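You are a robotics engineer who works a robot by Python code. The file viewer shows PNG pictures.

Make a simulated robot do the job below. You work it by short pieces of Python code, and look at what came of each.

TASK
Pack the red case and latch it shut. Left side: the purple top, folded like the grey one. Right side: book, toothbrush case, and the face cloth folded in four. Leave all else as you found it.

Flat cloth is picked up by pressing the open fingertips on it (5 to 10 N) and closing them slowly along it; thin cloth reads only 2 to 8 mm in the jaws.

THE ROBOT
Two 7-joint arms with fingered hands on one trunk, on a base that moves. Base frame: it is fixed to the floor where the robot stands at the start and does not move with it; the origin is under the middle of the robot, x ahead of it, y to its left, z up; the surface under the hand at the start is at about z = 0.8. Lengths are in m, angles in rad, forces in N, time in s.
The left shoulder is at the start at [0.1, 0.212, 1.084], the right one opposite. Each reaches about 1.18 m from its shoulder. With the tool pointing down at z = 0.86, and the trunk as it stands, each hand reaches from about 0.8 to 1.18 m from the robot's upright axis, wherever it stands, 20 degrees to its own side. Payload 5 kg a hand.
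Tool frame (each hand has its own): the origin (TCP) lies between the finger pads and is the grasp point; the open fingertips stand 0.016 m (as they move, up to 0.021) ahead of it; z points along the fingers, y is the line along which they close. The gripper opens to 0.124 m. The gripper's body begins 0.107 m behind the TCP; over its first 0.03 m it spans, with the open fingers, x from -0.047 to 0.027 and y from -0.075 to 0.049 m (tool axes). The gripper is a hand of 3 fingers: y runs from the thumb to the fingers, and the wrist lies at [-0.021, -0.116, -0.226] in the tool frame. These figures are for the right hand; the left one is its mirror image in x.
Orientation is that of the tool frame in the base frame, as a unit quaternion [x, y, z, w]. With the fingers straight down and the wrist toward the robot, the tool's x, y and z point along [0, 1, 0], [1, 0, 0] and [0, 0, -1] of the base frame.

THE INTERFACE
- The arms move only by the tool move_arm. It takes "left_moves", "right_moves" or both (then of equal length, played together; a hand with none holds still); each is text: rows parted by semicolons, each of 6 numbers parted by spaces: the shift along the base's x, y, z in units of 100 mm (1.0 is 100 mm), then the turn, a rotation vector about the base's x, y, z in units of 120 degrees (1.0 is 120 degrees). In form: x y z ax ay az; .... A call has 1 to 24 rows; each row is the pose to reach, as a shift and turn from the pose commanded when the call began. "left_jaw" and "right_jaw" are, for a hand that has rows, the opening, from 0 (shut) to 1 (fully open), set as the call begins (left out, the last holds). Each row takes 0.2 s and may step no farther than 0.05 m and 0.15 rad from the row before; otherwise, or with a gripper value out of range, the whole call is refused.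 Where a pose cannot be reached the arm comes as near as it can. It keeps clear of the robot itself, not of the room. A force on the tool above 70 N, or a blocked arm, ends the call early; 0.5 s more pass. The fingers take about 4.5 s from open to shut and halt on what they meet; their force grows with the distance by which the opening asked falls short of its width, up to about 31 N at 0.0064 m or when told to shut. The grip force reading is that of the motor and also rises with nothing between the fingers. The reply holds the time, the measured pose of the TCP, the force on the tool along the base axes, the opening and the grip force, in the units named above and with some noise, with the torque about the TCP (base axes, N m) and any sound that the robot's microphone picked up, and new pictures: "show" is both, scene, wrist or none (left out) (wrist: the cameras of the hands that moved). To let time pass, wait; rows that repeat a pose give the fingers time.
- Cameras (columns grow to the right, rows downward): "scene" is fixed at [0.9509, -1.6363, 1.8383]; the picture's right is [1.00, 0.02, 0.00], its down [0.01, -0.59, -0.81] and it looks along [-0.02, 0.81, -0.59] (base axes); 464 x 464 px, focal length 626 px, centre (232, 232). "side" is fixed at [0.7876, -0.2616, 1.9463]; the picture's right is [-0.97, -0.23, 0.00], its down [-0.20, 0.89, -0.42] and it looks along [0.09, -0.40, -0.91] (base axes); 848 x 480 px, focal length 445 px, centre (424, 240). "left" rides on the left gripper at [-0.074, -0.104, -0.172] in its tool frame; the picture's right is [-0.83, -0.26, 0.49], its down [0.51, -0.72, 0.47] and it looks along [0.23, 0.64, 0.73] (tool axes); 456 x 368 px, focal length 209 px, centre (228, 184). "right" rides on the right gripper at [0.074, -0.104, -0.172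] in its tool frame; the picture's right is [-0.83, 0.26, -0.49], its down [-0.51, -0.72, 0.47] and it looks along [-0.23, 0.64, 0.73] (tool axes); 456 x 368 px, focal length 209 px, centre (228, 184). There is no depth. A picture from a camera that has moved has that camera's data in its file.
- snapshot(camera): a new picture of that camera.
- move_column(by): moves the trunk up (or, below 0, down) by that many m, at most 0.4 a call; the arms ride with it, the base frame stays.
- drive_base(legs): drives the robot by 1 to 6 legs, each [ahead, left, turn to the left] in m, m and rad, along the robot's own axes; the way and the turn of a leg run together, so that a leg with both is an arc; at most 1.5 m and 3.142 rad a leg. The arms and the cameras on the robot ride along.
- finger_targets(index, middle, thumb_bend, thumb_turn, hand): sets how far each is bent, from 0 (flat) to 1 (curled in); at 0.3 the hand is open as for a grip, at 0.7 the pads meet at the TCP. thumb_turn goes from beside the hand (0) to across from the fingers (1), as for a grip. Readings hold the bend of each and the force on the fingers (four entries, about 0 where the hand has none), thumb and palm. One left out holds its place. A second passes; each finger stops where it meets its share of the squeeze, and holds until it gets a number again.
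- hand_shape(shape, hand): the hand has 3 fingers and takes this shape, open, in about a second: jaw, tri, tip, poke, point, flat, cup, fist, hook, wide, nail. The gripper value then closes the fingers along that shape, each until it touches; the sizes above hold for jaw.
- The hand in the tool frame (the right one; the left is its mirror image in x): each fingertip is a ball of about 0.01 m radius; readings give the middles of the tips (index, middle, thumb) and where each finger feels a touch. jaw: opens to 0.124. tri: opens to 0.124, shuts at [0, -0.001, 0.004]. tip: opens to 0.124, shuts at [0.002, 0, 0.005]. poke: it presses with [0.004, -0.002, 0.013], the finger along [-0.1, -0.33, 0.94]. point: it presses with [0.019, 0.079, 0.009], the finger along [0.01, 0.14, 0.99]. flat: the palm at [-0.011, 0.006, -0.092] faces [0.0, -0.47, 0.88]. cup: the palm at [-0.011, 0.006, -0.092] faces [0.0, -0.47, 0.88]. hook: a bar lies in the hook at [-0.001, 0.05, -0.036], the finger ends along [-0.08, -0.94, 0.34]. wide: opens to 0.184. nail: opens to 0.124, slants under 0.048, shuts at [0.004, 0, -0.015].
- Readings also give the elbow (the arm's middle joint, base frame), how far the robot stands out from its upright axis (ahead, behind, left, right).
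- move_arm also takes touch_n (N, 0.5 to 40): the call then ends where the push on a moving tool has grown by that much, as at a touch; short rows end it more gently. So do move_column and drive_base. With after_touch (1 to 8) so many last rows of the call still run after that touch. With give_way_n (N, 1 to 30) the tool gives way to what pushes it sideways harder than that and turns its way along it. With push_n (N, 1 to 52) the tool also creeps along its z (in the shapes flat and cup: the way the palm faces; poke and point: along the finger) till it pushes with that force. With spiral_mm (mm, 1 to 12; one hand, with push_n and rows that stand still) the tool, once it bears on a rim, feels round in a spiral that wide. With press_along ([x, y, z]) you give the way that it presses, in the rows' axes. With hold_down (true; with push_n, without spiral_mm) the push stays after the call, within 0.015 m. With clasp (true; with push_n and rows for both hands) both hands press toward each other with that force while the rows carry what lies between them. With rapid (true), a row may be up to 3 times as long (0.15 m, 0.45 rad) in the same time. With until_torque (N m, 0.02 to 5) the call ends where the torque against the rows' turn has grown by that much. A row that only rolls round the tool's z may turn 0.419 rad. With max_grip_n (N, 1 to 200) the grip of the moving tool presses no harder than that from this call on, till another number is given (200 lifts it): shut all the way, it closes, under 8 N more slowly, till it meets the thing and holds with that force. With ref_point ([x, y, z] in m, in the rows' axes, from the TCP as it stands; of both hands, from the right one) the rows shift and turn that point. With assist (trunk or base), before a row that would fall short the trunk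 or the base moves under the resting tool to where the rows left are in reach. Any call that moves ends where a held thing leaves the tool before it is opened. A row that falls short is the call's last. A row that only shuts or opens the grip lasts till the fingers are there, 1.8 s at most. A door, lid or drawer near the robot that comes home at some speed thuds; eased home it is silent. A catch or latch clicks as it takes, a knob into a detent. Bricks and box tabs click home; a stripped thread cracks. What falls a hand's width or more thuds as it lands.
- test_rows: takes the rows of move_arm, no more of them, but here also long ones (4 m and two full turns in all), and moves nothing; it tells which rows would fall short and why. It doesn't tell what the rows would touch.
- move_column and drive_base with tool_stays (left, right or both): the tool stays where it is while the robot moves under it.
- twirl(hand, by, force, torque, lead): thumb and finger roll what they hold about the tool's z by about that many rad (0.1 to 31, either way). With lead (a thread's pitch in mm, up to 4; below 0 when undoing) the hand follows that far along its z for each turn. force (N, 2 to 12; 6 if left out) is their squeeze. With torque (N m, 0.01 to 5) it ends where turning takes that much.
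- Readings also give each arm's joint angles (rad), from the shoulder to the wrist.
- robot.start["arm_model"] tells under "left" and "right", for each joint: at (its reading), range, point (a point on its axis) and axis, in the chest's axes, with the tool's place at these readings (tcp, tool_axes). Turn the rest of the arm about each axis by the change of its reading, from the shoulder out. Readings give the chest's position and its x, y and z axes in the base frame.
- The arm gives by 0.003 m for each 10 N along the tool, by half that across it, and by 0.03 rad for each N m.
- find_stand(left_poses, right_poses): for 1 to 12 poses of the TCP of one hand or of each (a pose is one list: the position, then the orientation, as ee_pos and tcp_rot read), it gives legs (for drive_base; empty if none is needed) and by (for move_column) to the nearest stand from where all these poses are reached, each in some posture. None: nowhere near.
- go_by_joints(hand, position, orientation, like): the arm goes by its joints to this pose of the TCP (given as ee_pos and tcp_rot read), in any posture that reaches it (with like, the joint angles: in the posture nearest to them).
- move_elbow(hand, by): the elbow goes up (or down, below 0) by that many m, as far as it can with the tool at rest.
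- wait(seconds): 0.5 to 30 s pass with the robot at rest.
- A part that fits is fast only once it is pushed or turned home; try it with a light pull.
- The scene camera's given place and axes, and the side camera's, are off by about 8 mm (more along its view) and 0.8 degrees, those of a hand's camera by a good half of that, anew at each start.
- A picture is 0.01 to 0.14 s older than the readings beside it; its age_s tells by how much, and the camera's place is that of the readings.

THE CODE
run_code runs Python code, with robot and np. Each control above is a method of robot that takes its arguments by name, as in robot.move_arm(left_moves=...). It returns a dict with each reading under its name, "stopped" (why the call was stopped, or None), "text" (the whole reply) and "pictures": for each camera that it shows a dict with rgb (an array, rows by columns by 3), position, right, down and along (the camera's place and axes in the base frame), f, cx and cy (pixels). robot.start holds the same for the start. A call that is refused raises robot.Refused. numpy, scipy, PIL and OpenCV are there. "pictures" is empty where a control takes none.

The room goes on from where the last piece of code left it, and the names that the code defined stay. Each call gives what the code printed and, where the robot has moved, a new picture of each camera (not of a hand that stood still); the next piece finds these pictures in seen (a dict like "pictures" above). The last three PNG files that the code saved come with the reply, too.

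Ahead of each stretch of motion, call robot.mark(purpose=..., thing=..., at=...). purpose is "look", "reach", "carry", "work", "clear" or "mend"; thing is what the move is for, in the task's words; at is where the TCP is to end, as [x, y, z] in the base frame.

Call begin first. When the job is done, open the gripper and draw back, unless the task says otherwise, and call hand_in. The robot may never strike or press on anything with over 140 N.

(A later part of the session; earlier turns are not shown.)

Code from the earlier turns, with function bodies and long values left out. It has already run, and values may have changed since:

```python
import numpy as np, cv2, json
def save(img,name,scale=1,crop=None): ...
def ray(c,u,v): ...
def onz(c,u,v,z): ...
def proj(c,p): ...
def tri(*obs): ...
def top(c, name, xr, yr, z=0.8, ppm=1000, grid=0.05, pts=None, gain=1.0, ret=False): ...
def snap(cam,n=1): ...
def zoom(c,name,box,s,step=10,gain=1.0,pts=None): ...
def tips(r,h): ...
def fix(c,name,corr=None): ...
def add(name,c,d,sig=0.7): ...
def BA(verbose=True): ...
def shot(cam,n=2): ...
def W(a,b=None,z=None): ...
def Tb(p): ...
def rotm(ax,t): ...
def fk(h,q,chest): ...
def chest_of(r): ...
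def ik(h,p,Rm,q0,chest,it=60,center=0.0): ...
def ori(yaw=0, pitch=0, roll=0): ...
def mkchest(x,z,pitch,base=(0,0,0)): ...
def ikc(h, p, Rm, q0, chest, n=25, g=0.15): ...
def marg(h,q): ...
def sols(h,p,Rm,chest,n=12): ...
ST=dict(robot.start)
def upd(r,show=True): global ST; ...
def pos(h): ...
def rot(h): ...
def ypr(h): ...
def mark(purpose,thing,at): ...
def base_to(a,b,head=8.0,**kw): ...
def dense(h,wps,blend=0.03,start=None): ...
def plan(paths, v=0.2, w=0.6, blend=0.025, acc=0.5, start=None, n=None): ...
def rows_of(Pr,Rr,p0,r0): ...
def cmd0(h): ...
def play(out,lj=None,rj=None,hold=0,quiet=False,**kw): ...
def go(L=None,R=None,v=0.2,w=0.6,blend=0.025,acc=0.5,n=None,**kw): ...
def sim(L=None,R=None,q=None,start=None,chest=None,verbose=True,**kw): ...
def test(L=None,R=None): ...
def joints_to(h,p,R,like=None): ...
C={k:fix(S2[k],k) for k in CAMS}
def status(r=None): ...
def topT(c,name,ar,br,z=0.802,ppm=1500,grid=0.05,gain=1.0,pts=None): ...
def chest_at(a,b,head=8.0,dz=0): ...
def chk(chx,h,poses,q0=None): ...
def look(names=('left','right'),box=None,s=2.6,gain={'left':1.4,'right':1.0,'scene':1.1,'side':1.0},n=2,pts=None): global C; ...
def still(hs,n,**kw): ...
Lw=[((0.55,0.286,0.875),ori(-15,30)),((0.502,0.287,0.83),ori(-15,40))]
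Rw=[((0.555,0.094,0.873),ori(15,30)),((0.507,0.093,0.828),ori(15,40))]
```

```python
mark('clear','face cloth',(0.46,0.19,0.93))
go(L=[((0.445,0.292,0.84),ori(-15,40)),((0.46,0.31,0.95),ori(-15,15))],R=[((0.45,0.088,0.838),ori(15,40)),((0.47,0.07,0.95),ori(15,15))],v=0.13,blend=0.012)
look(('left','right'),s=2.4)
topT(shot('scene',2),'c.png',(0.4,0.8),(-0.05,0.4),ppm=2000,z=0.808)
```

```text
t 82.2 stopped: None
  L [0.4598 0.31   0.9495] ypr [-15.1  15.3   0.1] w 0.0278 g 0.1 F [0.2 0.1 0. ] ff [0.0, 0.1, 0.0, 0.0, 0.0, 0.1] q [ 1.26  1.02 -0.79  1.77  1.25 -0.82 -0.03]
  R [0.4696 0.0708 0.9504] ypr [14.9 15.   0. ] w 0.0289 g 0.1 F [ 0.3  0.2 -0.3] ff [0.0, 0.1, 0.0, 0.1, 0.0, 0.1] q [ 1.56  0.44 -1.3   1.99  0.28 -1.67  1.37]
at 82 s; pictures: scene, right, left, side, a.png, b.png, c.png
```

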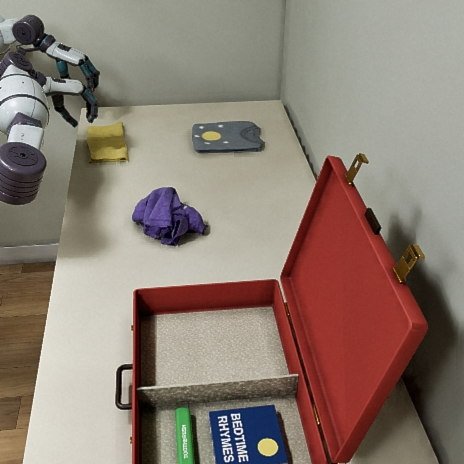

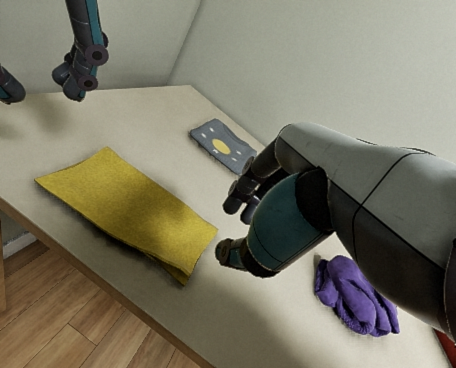

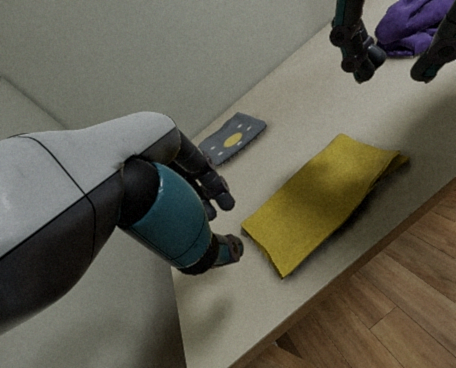

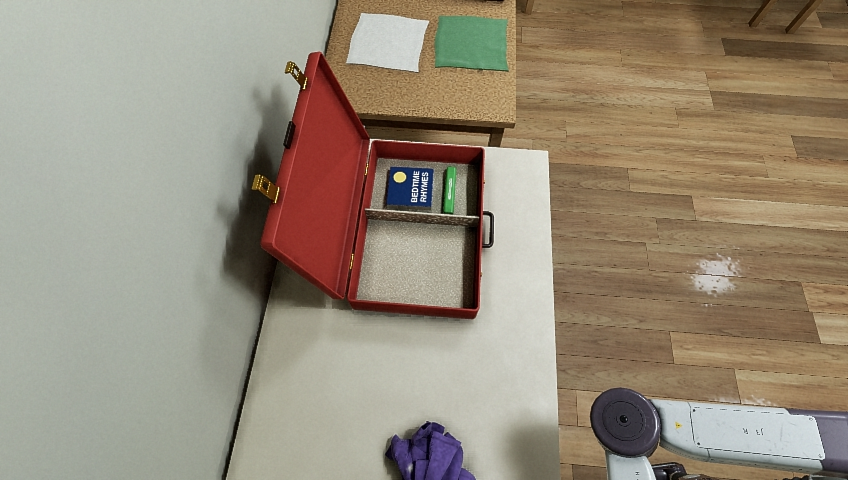

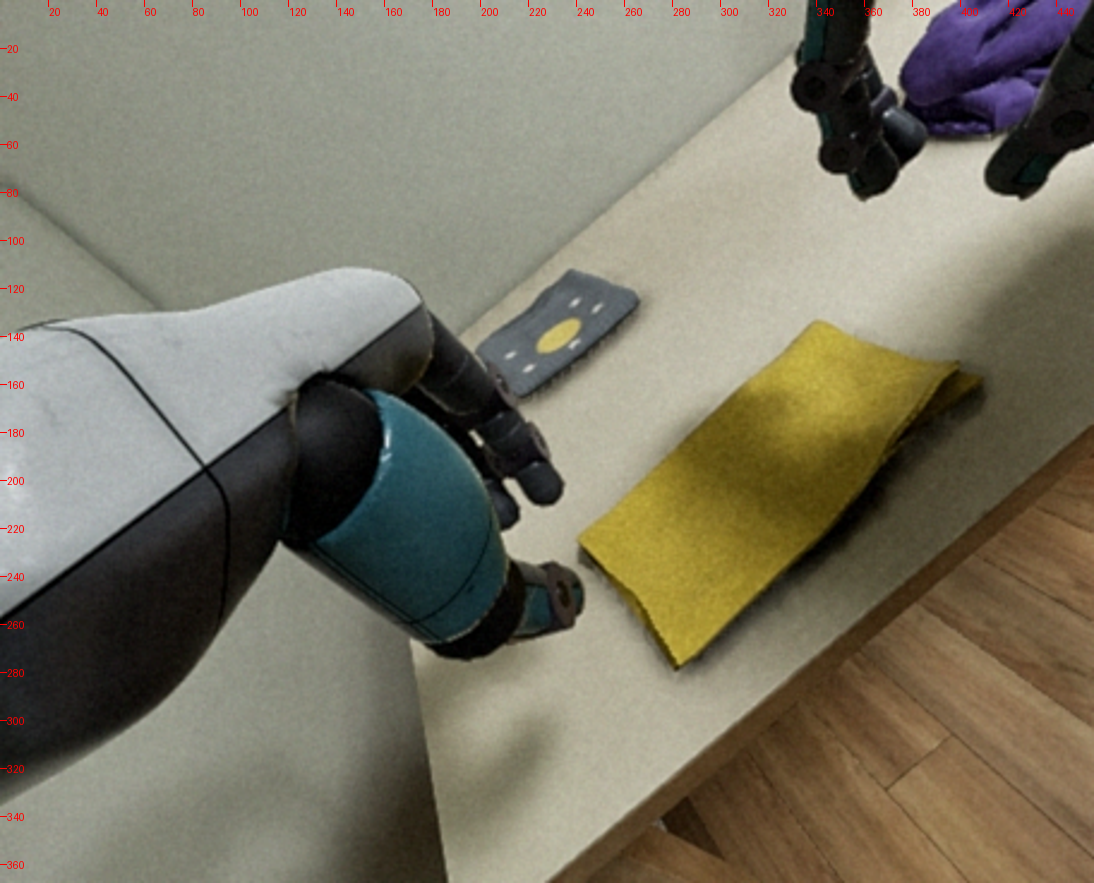

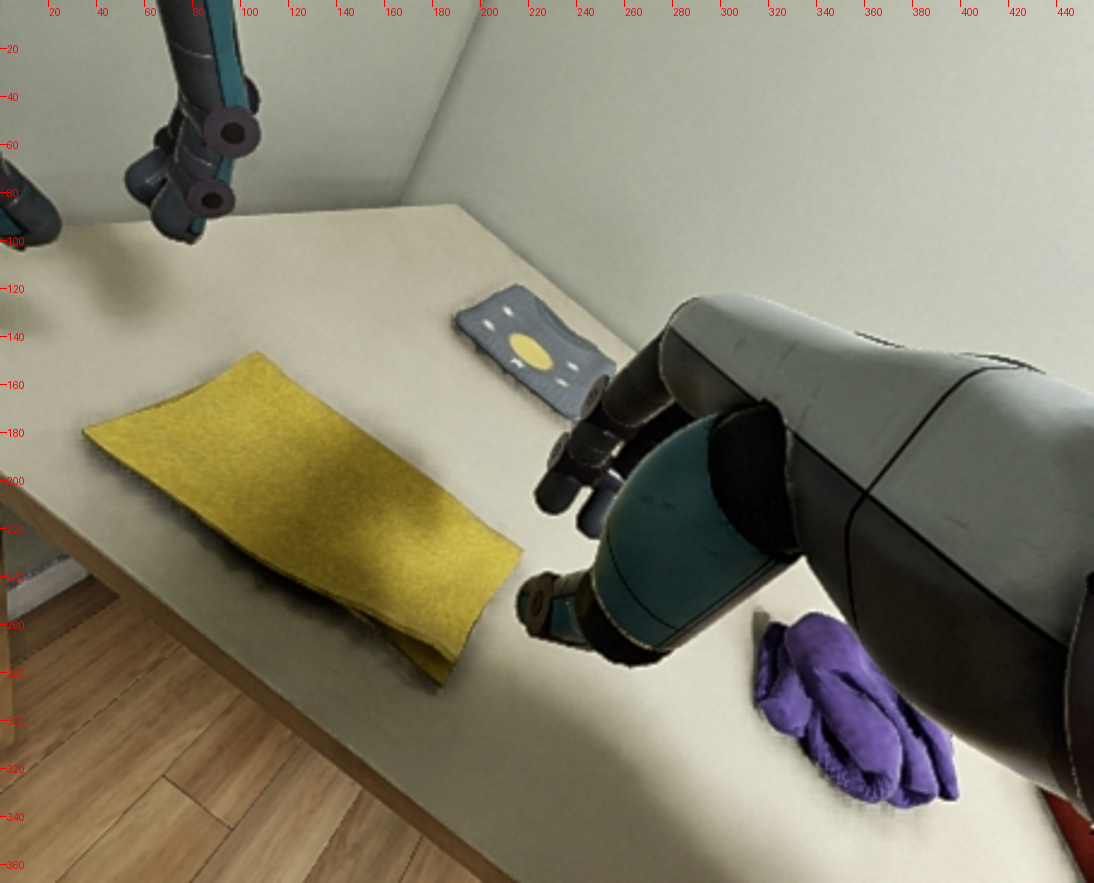

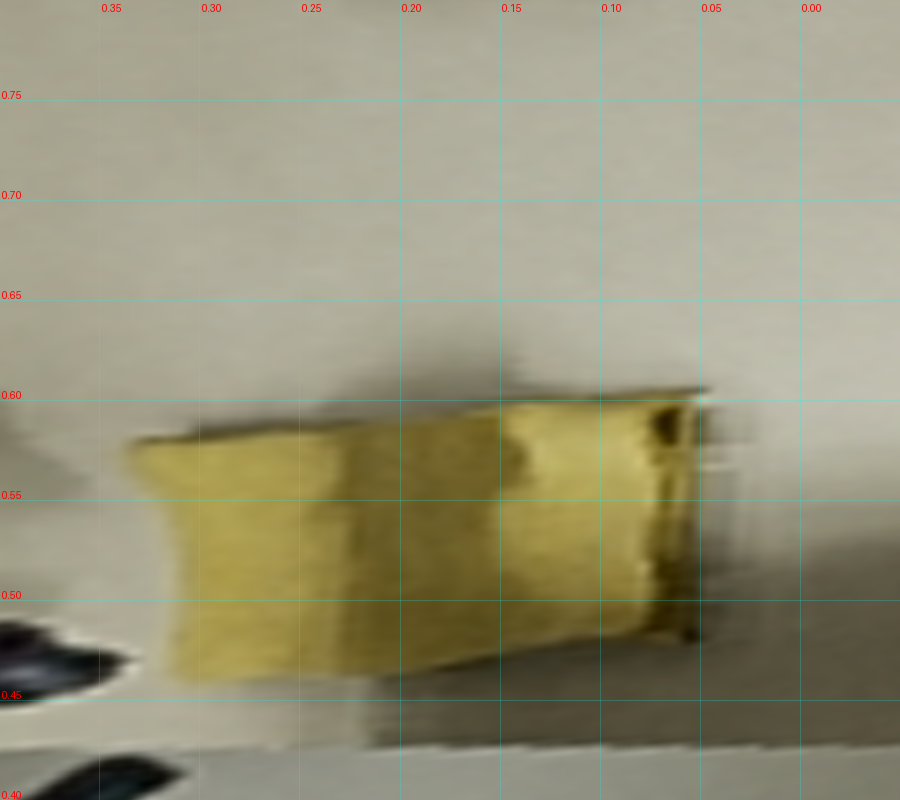

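```python
topT(C['left'],'a.png',(0.4,0.7),(-0.0,0.4),ppm=2500,z=0.808,gain=1.4)
topT(C['right'],'b.png',(0.4,0.7),(-0.0,0.4),ppm=2500,z=0.808)
for n,o in dict(FL=((579,540),(258,352)),NL=((679,668),(82,432)),FR=((820,321),(522,550)),NRt=((958,362),(452,655)),NRb=((983,380),(440,688))).items():
    p,e=tri((C['left'],o[0][0]/2.4,o[0][1]/2.4),(C['right'],o[1][0]/2.4,o[1][1]/2.4));print(n,Tb(p),np.round(e,4))
```

```text
FL [0.5866 0.315  0.8118] [0.0006 0.0006]
NL [0.4622 0.3093 0.802 ] [0. 0.]
FR [0.5958 0.0618 0.8165] [0.0004 0.0004]
NRt [0.4885 0.0647 0.817 ] [0.0001 0.0001]
NRb [0.4803 0.0573 0.7978] [0.0011 0.0011]
at 82 s; pictures: a.png, b.png
```

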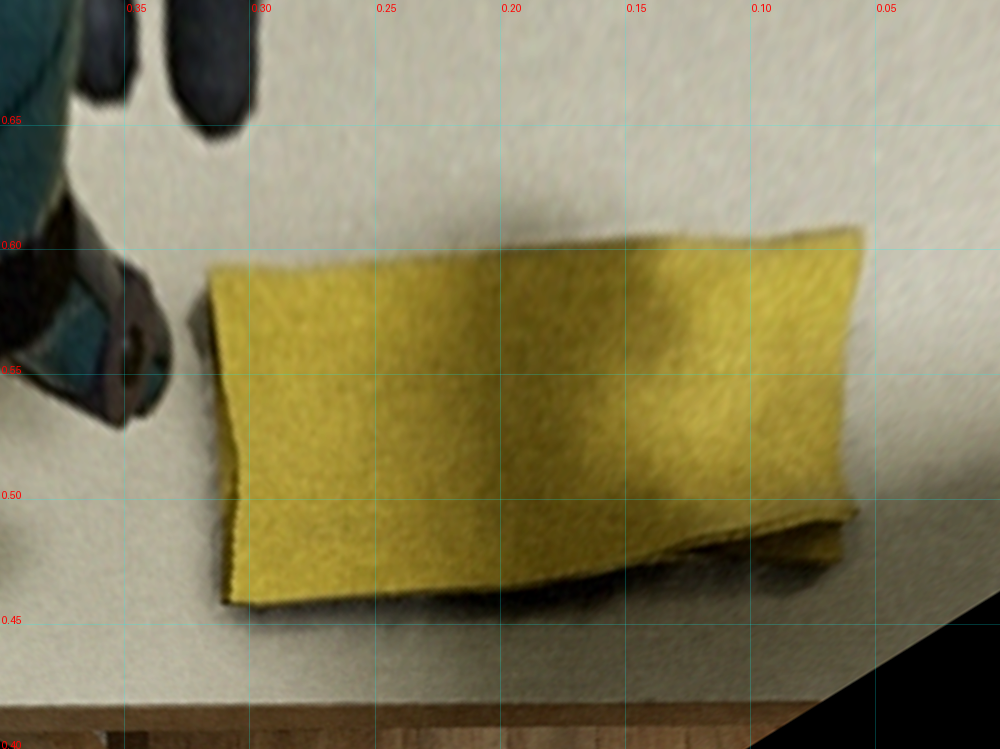

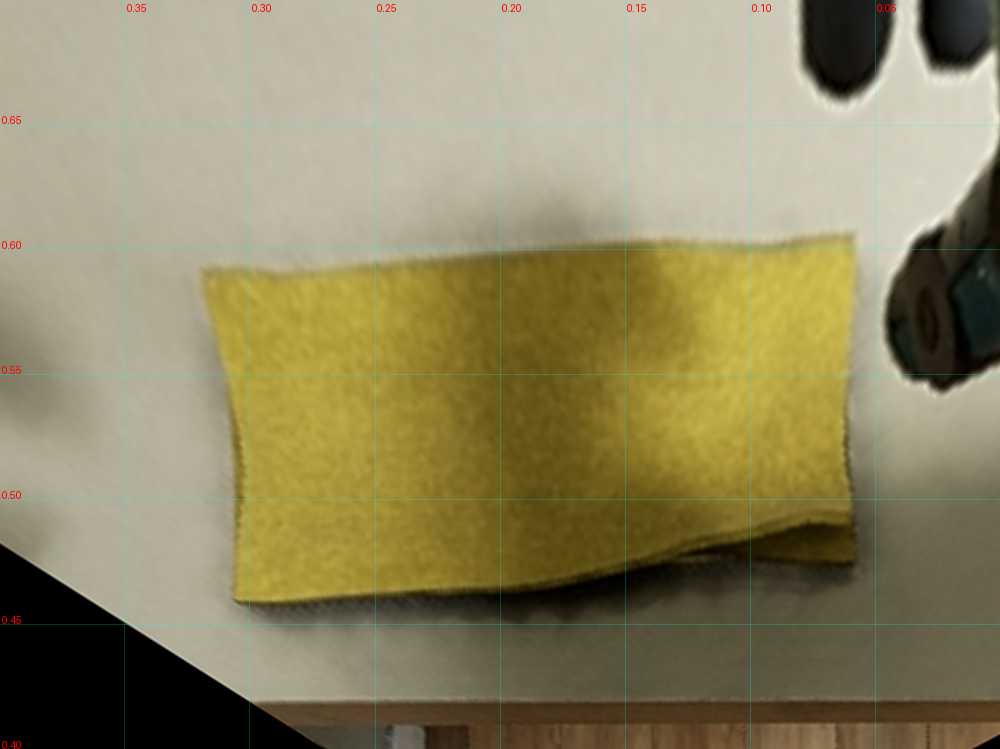

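```python
mark('reach','face cloth',(0.523,0.268,0.822))
Lw=[((0.44,0.35,1.06),ori(-15,10)),((0.44,0.36,1.1),ori(-15,10)),((0.44,0.36,1.1),ori(-15,10))]
Rw=[((0.51,0.17,0.94),ori(65,6)),((0.523,0.268,0.88),ori(92,1.5)),((0.523,0.268,0.83),ori(92,1.5))]
sim(L=Lw,R=Rw);test(L=Lw,R=Rw)
go(L=Lw,R=Rw,v=0.18,w=0.7,rj=0.375)
r=still(('right',),8,push_n=7)
print(Tb(tips(ST,'right')))
look(s=2.4)
```

```text
left rows 15 min margin 0.74 max err 0.000 q end [ 1.61  1.1  -0.91  1.72  1.48 -1.06 -0.07] elbow end [-0.12  0.47  1.17] elbow zmin 1.08
right rows 15 min margin 0.37 max err 0.000 q end [ 1.62  0.07 -1.26  0.99  1.4  -0.96 -0.51] elbow end [ 0.36 -0.25  1.07] elbow zmin 1.07
every row is in reach
left fingertips at the last pose, as now bent (base frame): [[0.408, 0.407, 1.099], [0.412, 0.43, 1.099], [0.362, 0.42, 1.091]]
right fingertips at the last pose, as now bent (base frame): [[0.467, 0.361, 0.827], [0.492, 0.365, 0.826], [0.485, 0.314, 0.825]]
t 85.4 stopped: None
  L [0.4402 0.36   1.0993] ypr [-14.9  10.6  -0. ] w 0.0278 g 0.1 F [0.  0.2 0.1] ff [0.1, 0.0, 0.1, 0.0, 0.1, 0.0] q [ 1.49  1.04 -0.72  1.72  1.41 -1.14 -0.08]
  R [0.5222 0.2686 0.8298] ypr [92.   1.7 -0.1] w 0.0454 g 0.0 F [0.9 0.4 0.3] ff [0.0, 0.0, 0.0, 0.0, 0.0, 0.0] q [ 1.66  0.08 -1.33  0.99  1.45 -0.92 -0.51]
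t 87.5 stopped: None
  > left_mean force: [0.03, 0.17, 0.05]
  > right_mean force: [0.47, 0.23, 3.65]
  L [0.4399 0.3593 1.0998] ypr [-15.   10.6  -0. ] w 0.0278 g 0.0 F [0.  0.3 0.1] ff [0.0, 0.0, 0.1, 0.0, 0.0, 0.0] q [ 1.49  1.04 -0.72  1.72  1.41 -1.14 -0.08]
  R [0.5227 0.2688 0.8204] ypr [92.   1.6 -0.3] w 0.0462 g 0.0 F [0.6 0.1 6.3] ff [0.0, 0.0, 0.1, 0.1, 0.0, 0.0] q [ 1.65  0.08 -1.33  0.98  1.45 -0.92 -0.52]
[[0.5129 0.3011 0.8164]
 [0.5371 0.3026 0.8155]
 [0.5243 0.2347 0.8162]]
at 88 s; pictures: scene, right, left, side, a.png, b.png
```

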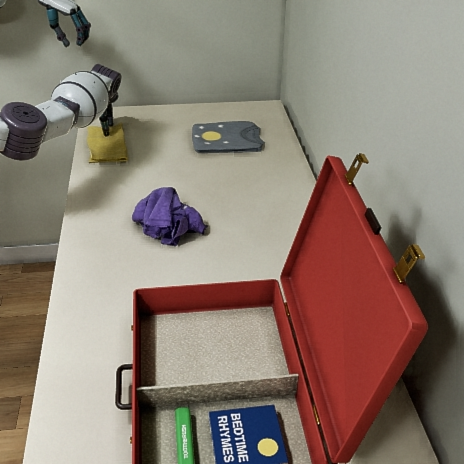

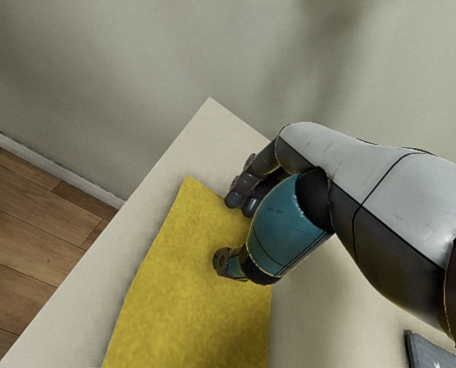

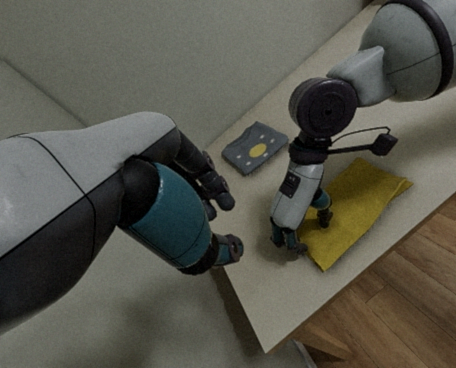

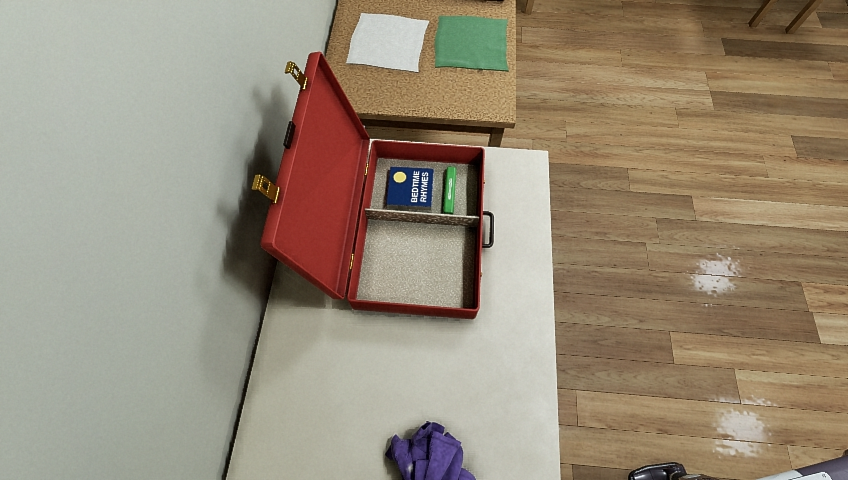

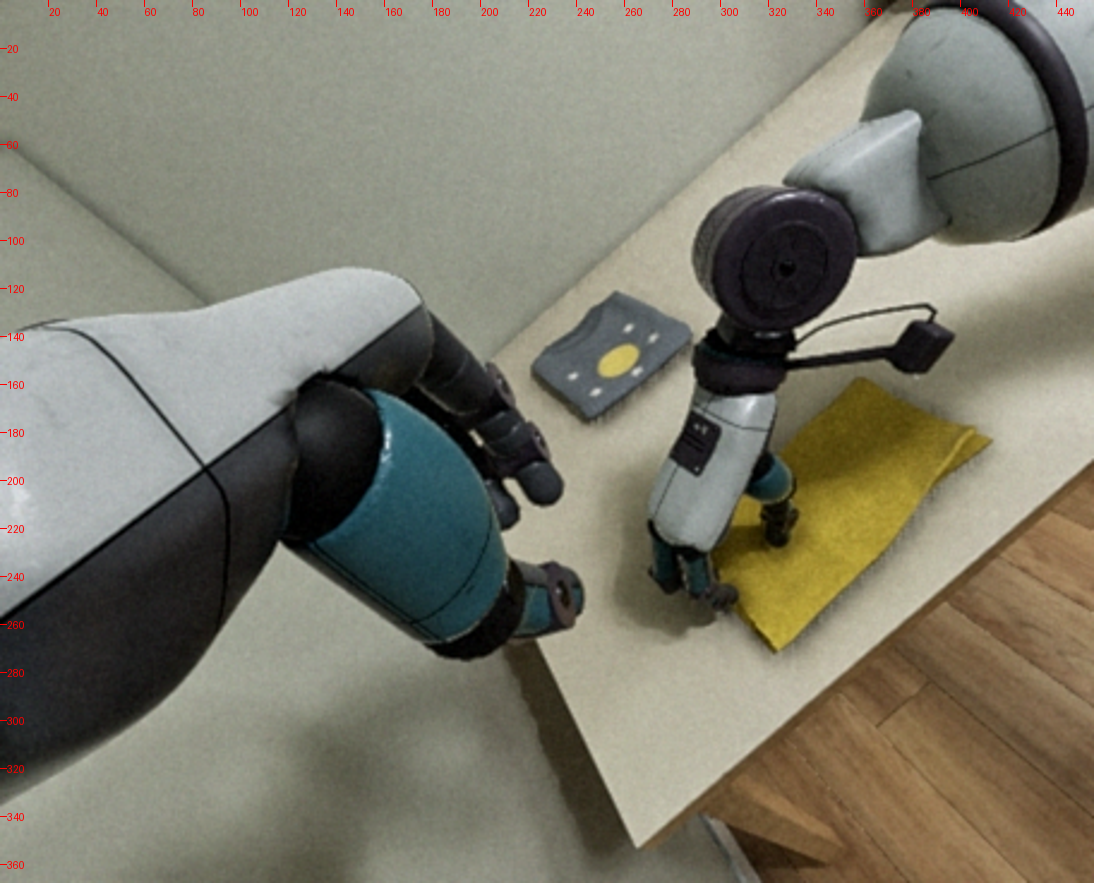

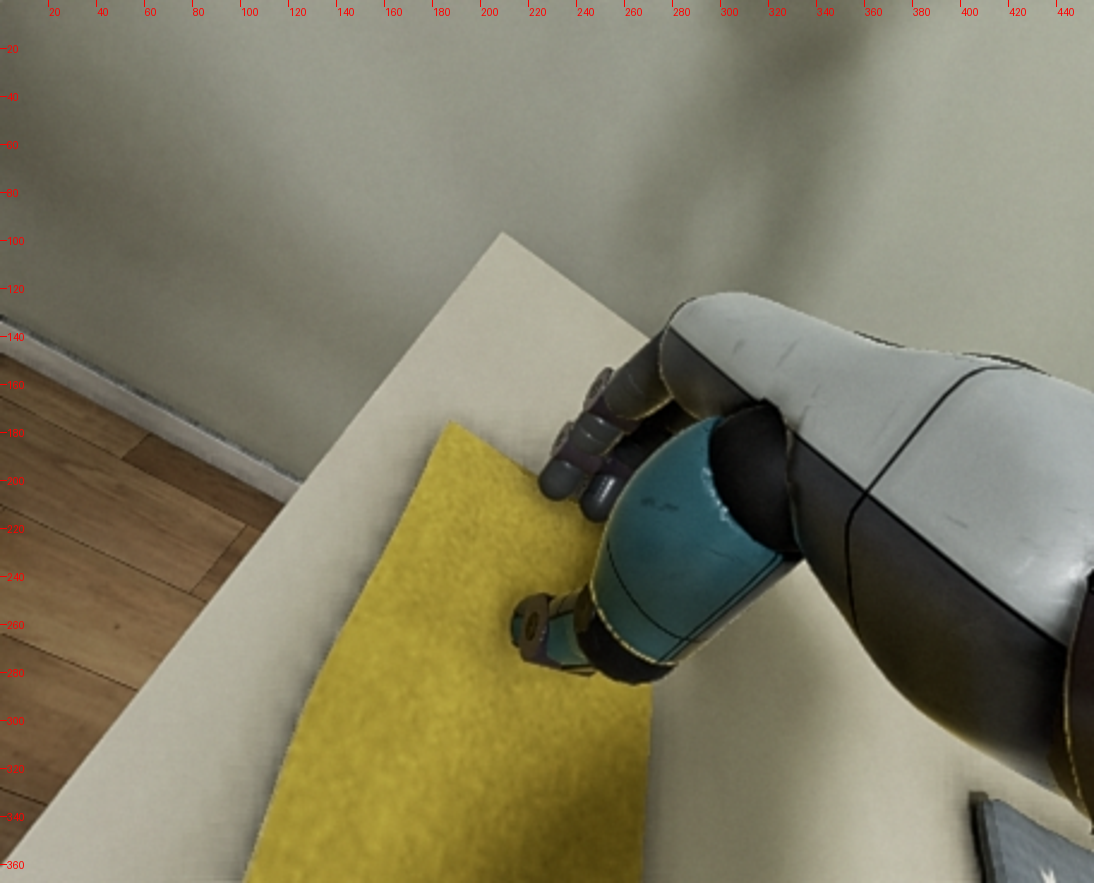

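```python
mark('work','face cloth',(0.537,0.10,0.835))
r=still(('right',),8,push_n=7,right_jaw=0)
go(R=[((0.524,0.255,0.855),ori(92,5)),((0.53,0.195,0.89),ori(92,18))],v=0.1)
print(Tb(ST['left_elbow']))
look(('left','right','scene'),s=[4.5,2.4,7],box=[(230,80,456,300),(0,0,456,368),(50,90,190,190)])
```

```text
t 91.3 stopped: None
  > left_mean force: [0.0, 0.14, 0.07]
  > right_mean force: [-0.02, -0.77, 7.08]
  L [0.4397 0.3592 1.1001] ypr [-15.   10.6  -0. ] w 0.0278 g 0.0 F [0.1 0.1 0.1] ff [0.0, 0.0, 0.0, 0.0, 0.0, 0.1] q [ 1.49  1.04 -0.72  1.72  1.41 -1.14 -0.08]
  R [0.5222 0.2688 0.8208] ypr [91.9  1.7 -0.3] w 0.0 g 25.1 F [-0.1 -1.3  7.2] ff [0.0, 0.0, 0.0, 0.0, 0.1, 0.0] q [ 1.64  0.08 -1.33  0.98  1.45 -0.91 -0.52]
t 93.2 stopped: None
  L [0.4404 0.3599 1.0994] ypr [-14.9  10.6  -0. ] w 0.0278 g 0.0 F [0.2 0.3 0.1] ff [0.0, 0.0, 0.0, 0.1, 0.0, 0.1] q [ 1.48  1.04 -0.72  1.72  1.41 -1.14 -0.08]
  R [0.5315 0.1951 0.8863] ypr [91.9 18.1 -0.1] w 0.0 g 25.0 F [ 0.6  0.2 -0.7] ff [0.0, 0.0, 0.0, 0.0, 0.1, 0.0] q [ 1.54  0.35 -1.18  1.32  1.54 -0.78 -0.59]
[-0.1141  0.4605  1.1381]
at 94 s; pictures: scene, right, side, a.png, b.png, c.png
```

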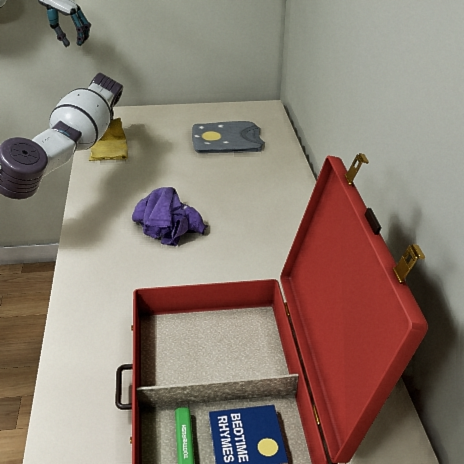

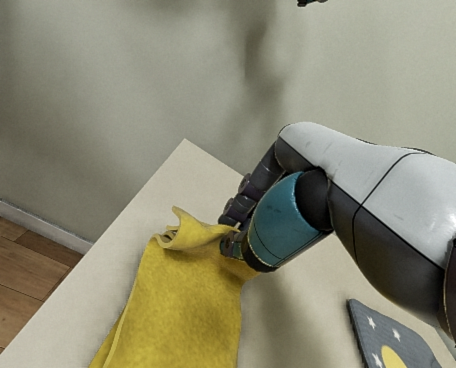

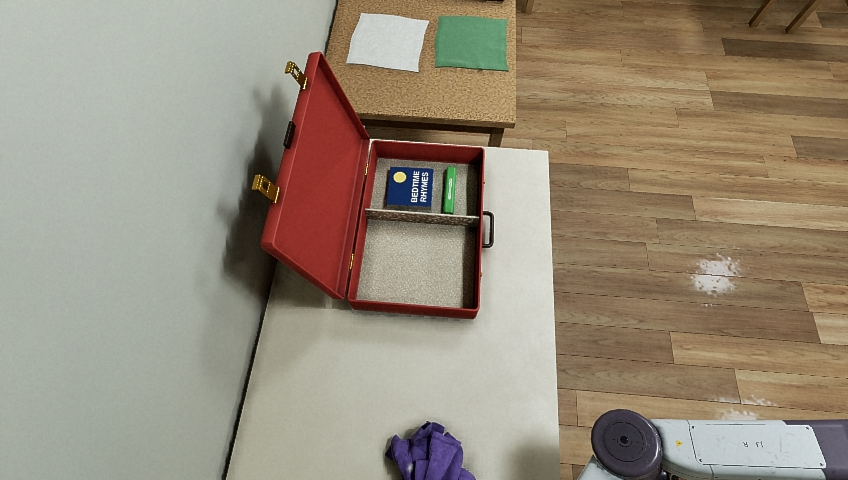

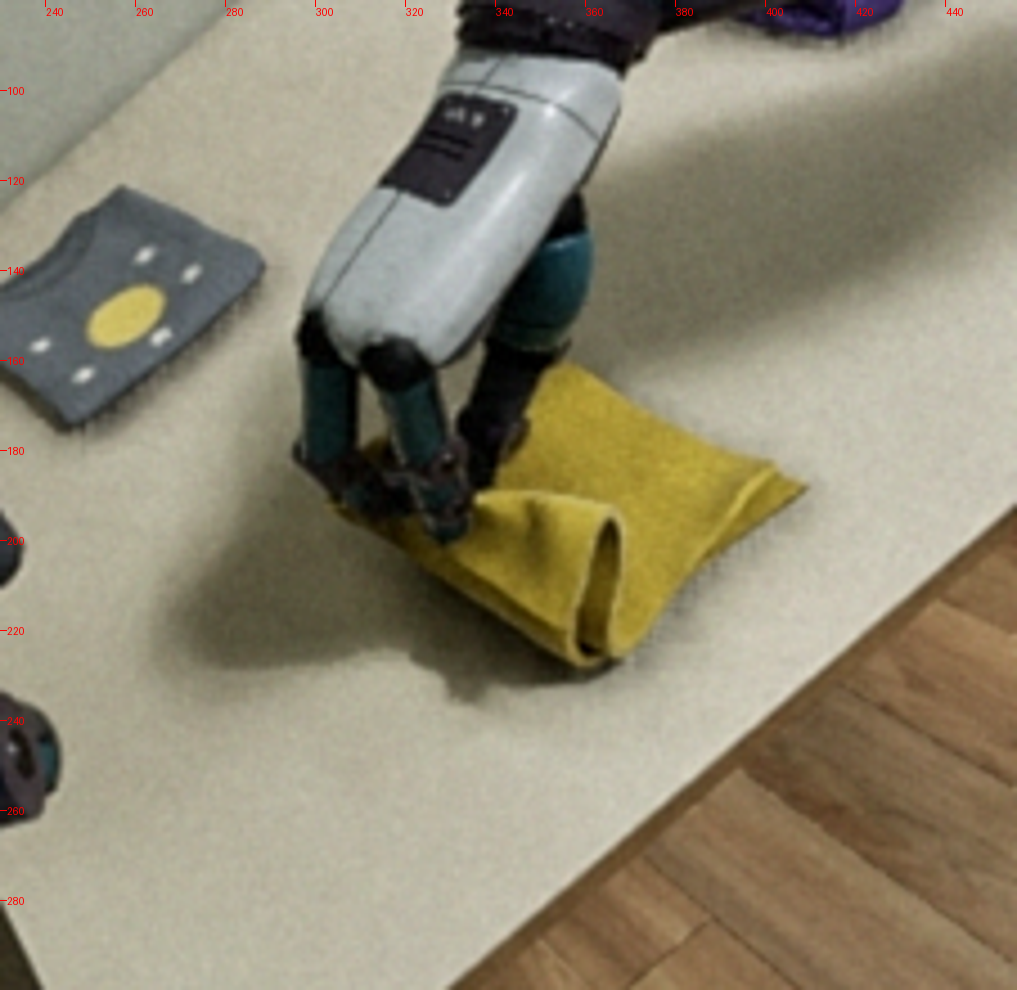

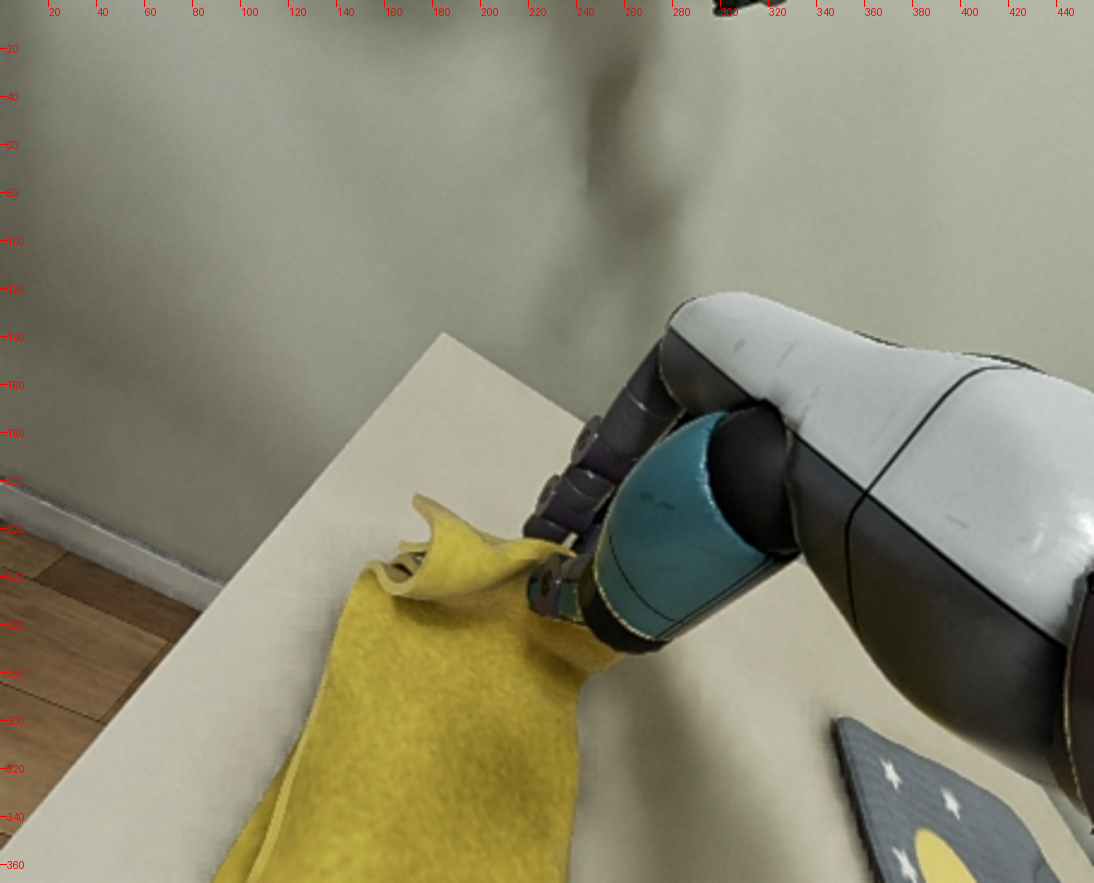

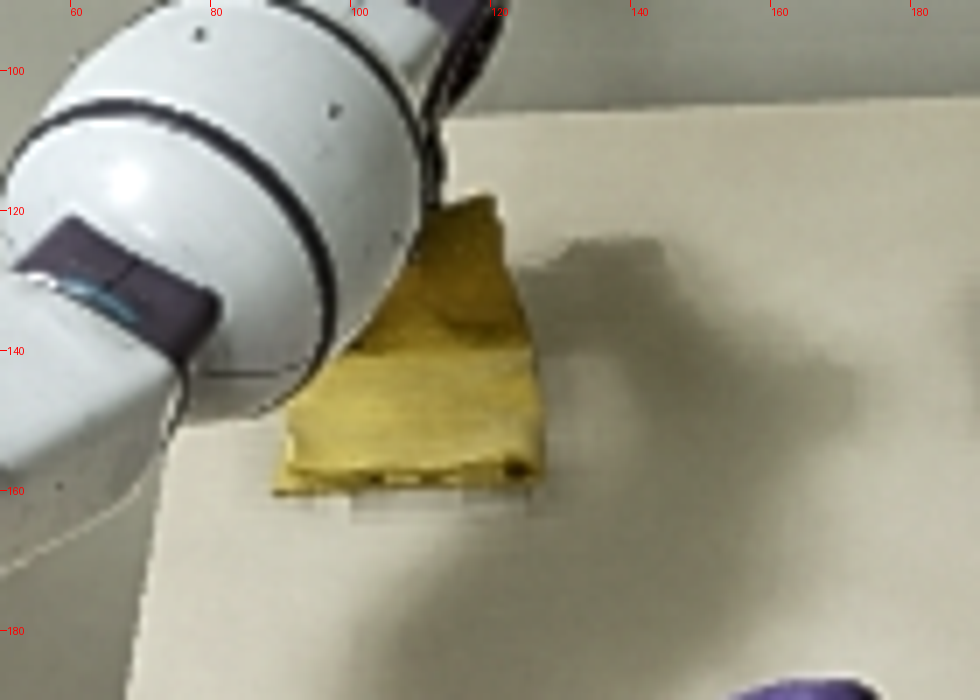

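```python
go(R=[((0.535,0.145,0.878),ori(92,30)),((0.54,0.10,0.838),ori(92,38))],v=0.1)
look(('left','right','scene'),s=[4.5,2.4,7],box=[(230,80,456,300),(0,0,456,368),(50,90,190,190)])
```

```text
t 95.3 stopped: None
  L [0.4401 0.3599 1.0999] ypr [-14.9  10.6  -0. ] w 0.0278 g 0.0 F [0.2 0.1 0.3] ff [0.0, 0.0, 0.0, 0.0, 0.0, 0.1] q [ 1.49  1.04 -0.72  1.72  1.41 -1.14 -0.08]
  R [0.5388 0.0994 0.8383] ypr [91.9 37.6  0. ] w 0.0 g 25.3 F [0.8 0.4 0.6] ff [0.1, 0.0, 0.1, 0.0, 0.0, 0.0] q [ 1.21  0.48 -0.88  1.4   1.91 -0.71 -1.14]
at 95 s; pictures: scene, right, side, a.png, b.png, c.png
```

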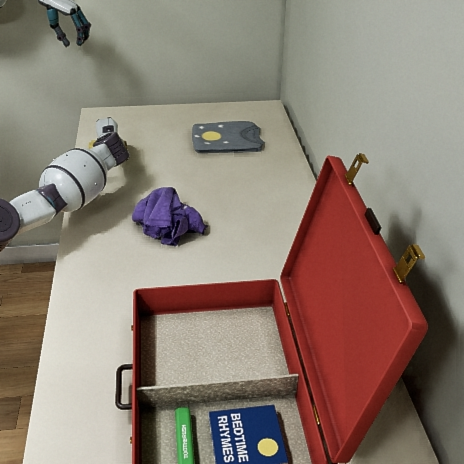

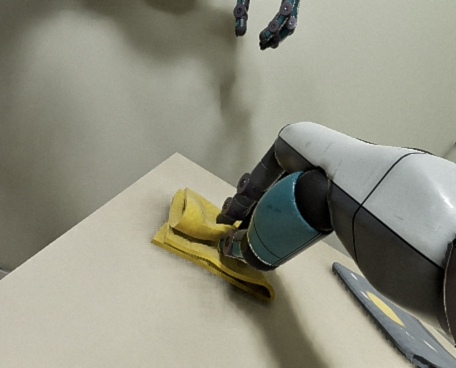

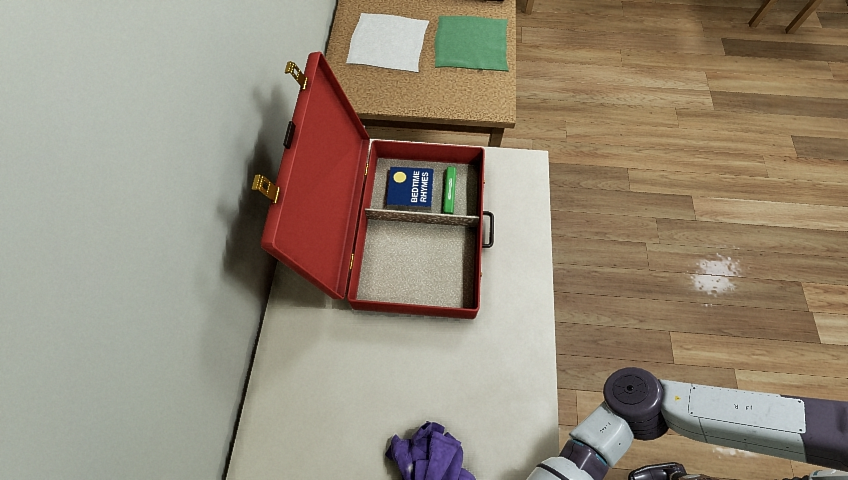

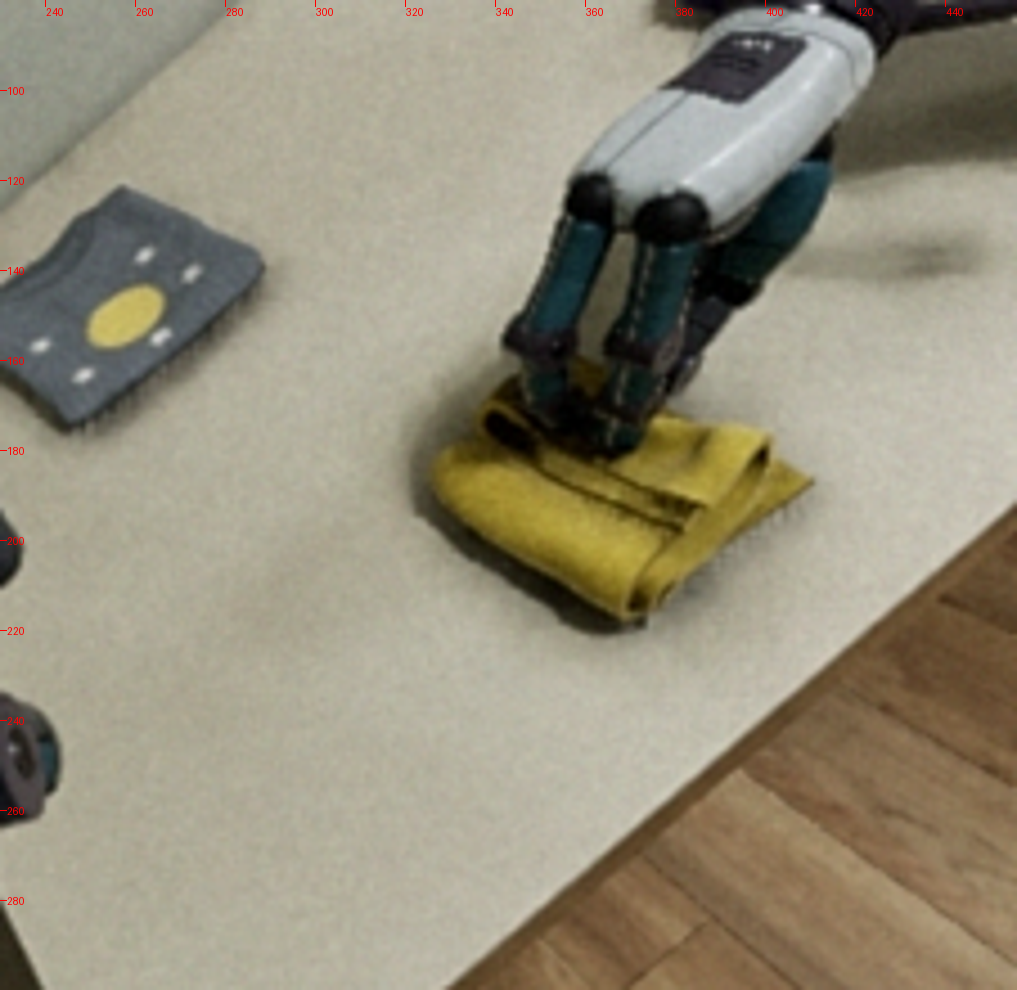

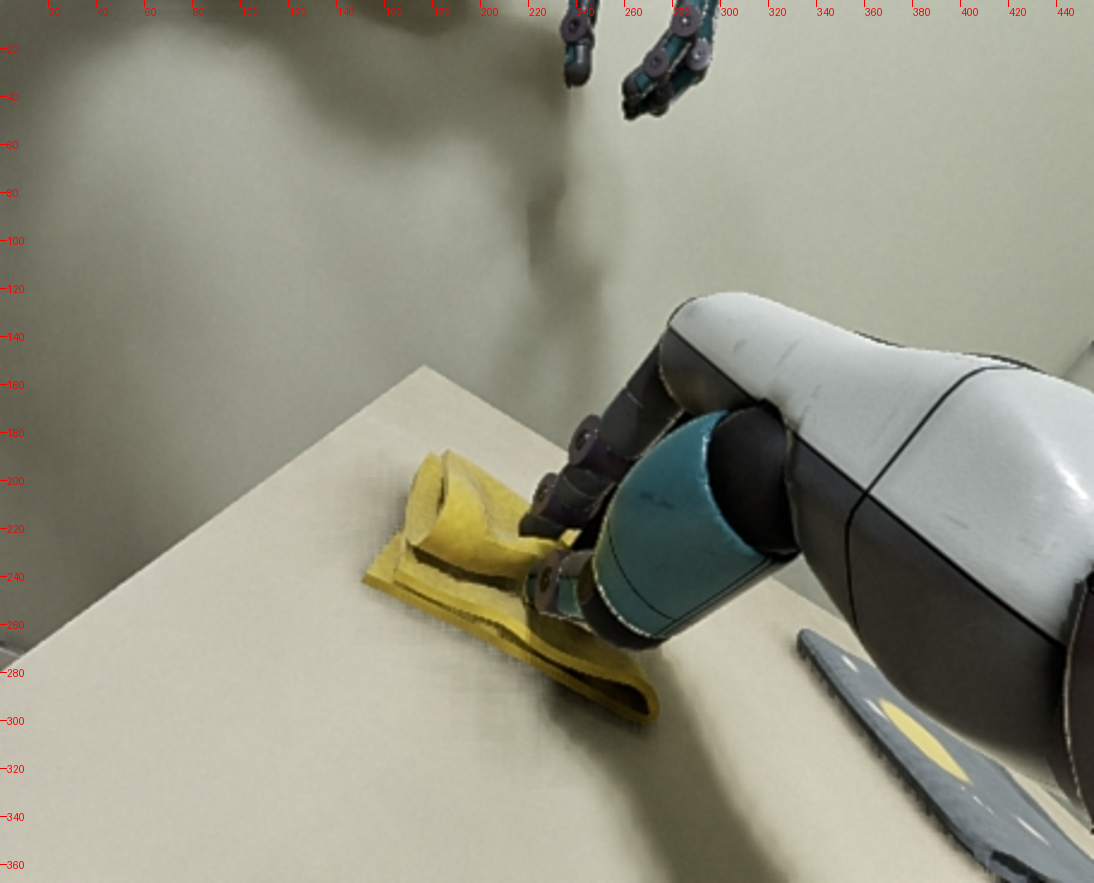

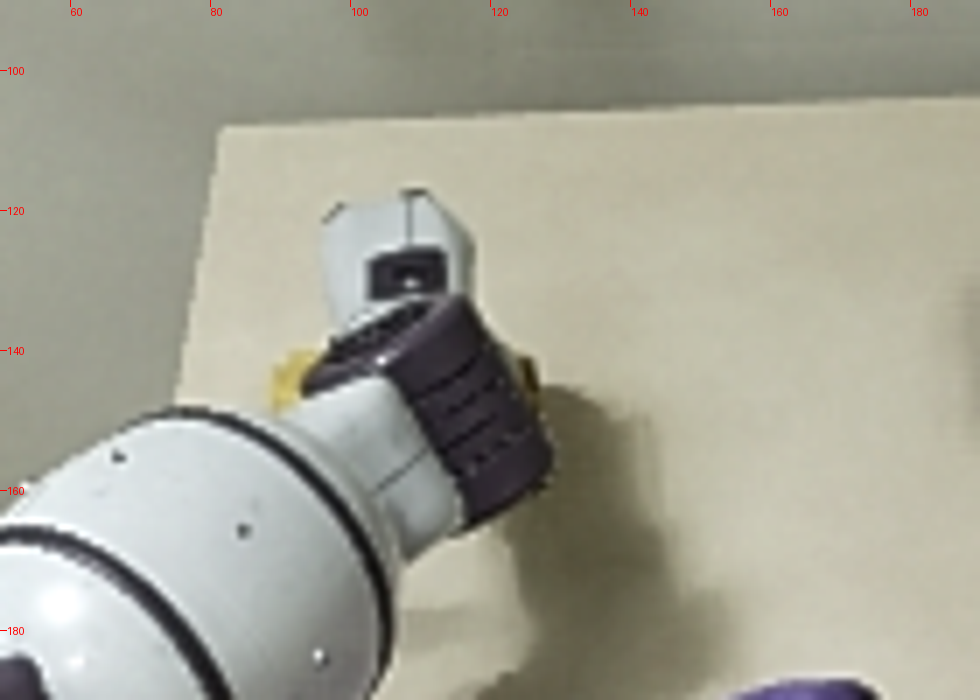

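```python
mark('clear','face cloth',(0.54,0.05,0.85))
go(R=[((0.54,0.099,0.85),ori(92,38))],n=4,hold=1,rj=0.22)
look(('left','right'),s=[4.5,3.5],box=[(230,80,456,300),(100,130,330,330)])
```

```text
t 96.6 stopped: None
  L [0.4403 0.3597 1.0996] ypr [-14.9  10.6  -0. ] w 0.0278 g 0.0 F [0.  0.2 0.2] ff [0.1, 0.0, 0.1, 0.0, 0.0, 0.0] q [ 1.49  1.04 -0.72  1.72  1.41 -1.14 -0.08]
  R [0.5388 0.0987 0.8503] ypr [92.1 37.5 -0. ] w 0.0273 g 0.1 F [ 1.2 -0.4 -0.9] ff [0.0, 0.1, 0.1, 0.1, 0.0, 0.0] q [ 1.22  0.49 -0.88  1.41  1.9  -0.71 -1.11]
at 97 s; pictures: scene, right, side, a.png, b.png
```

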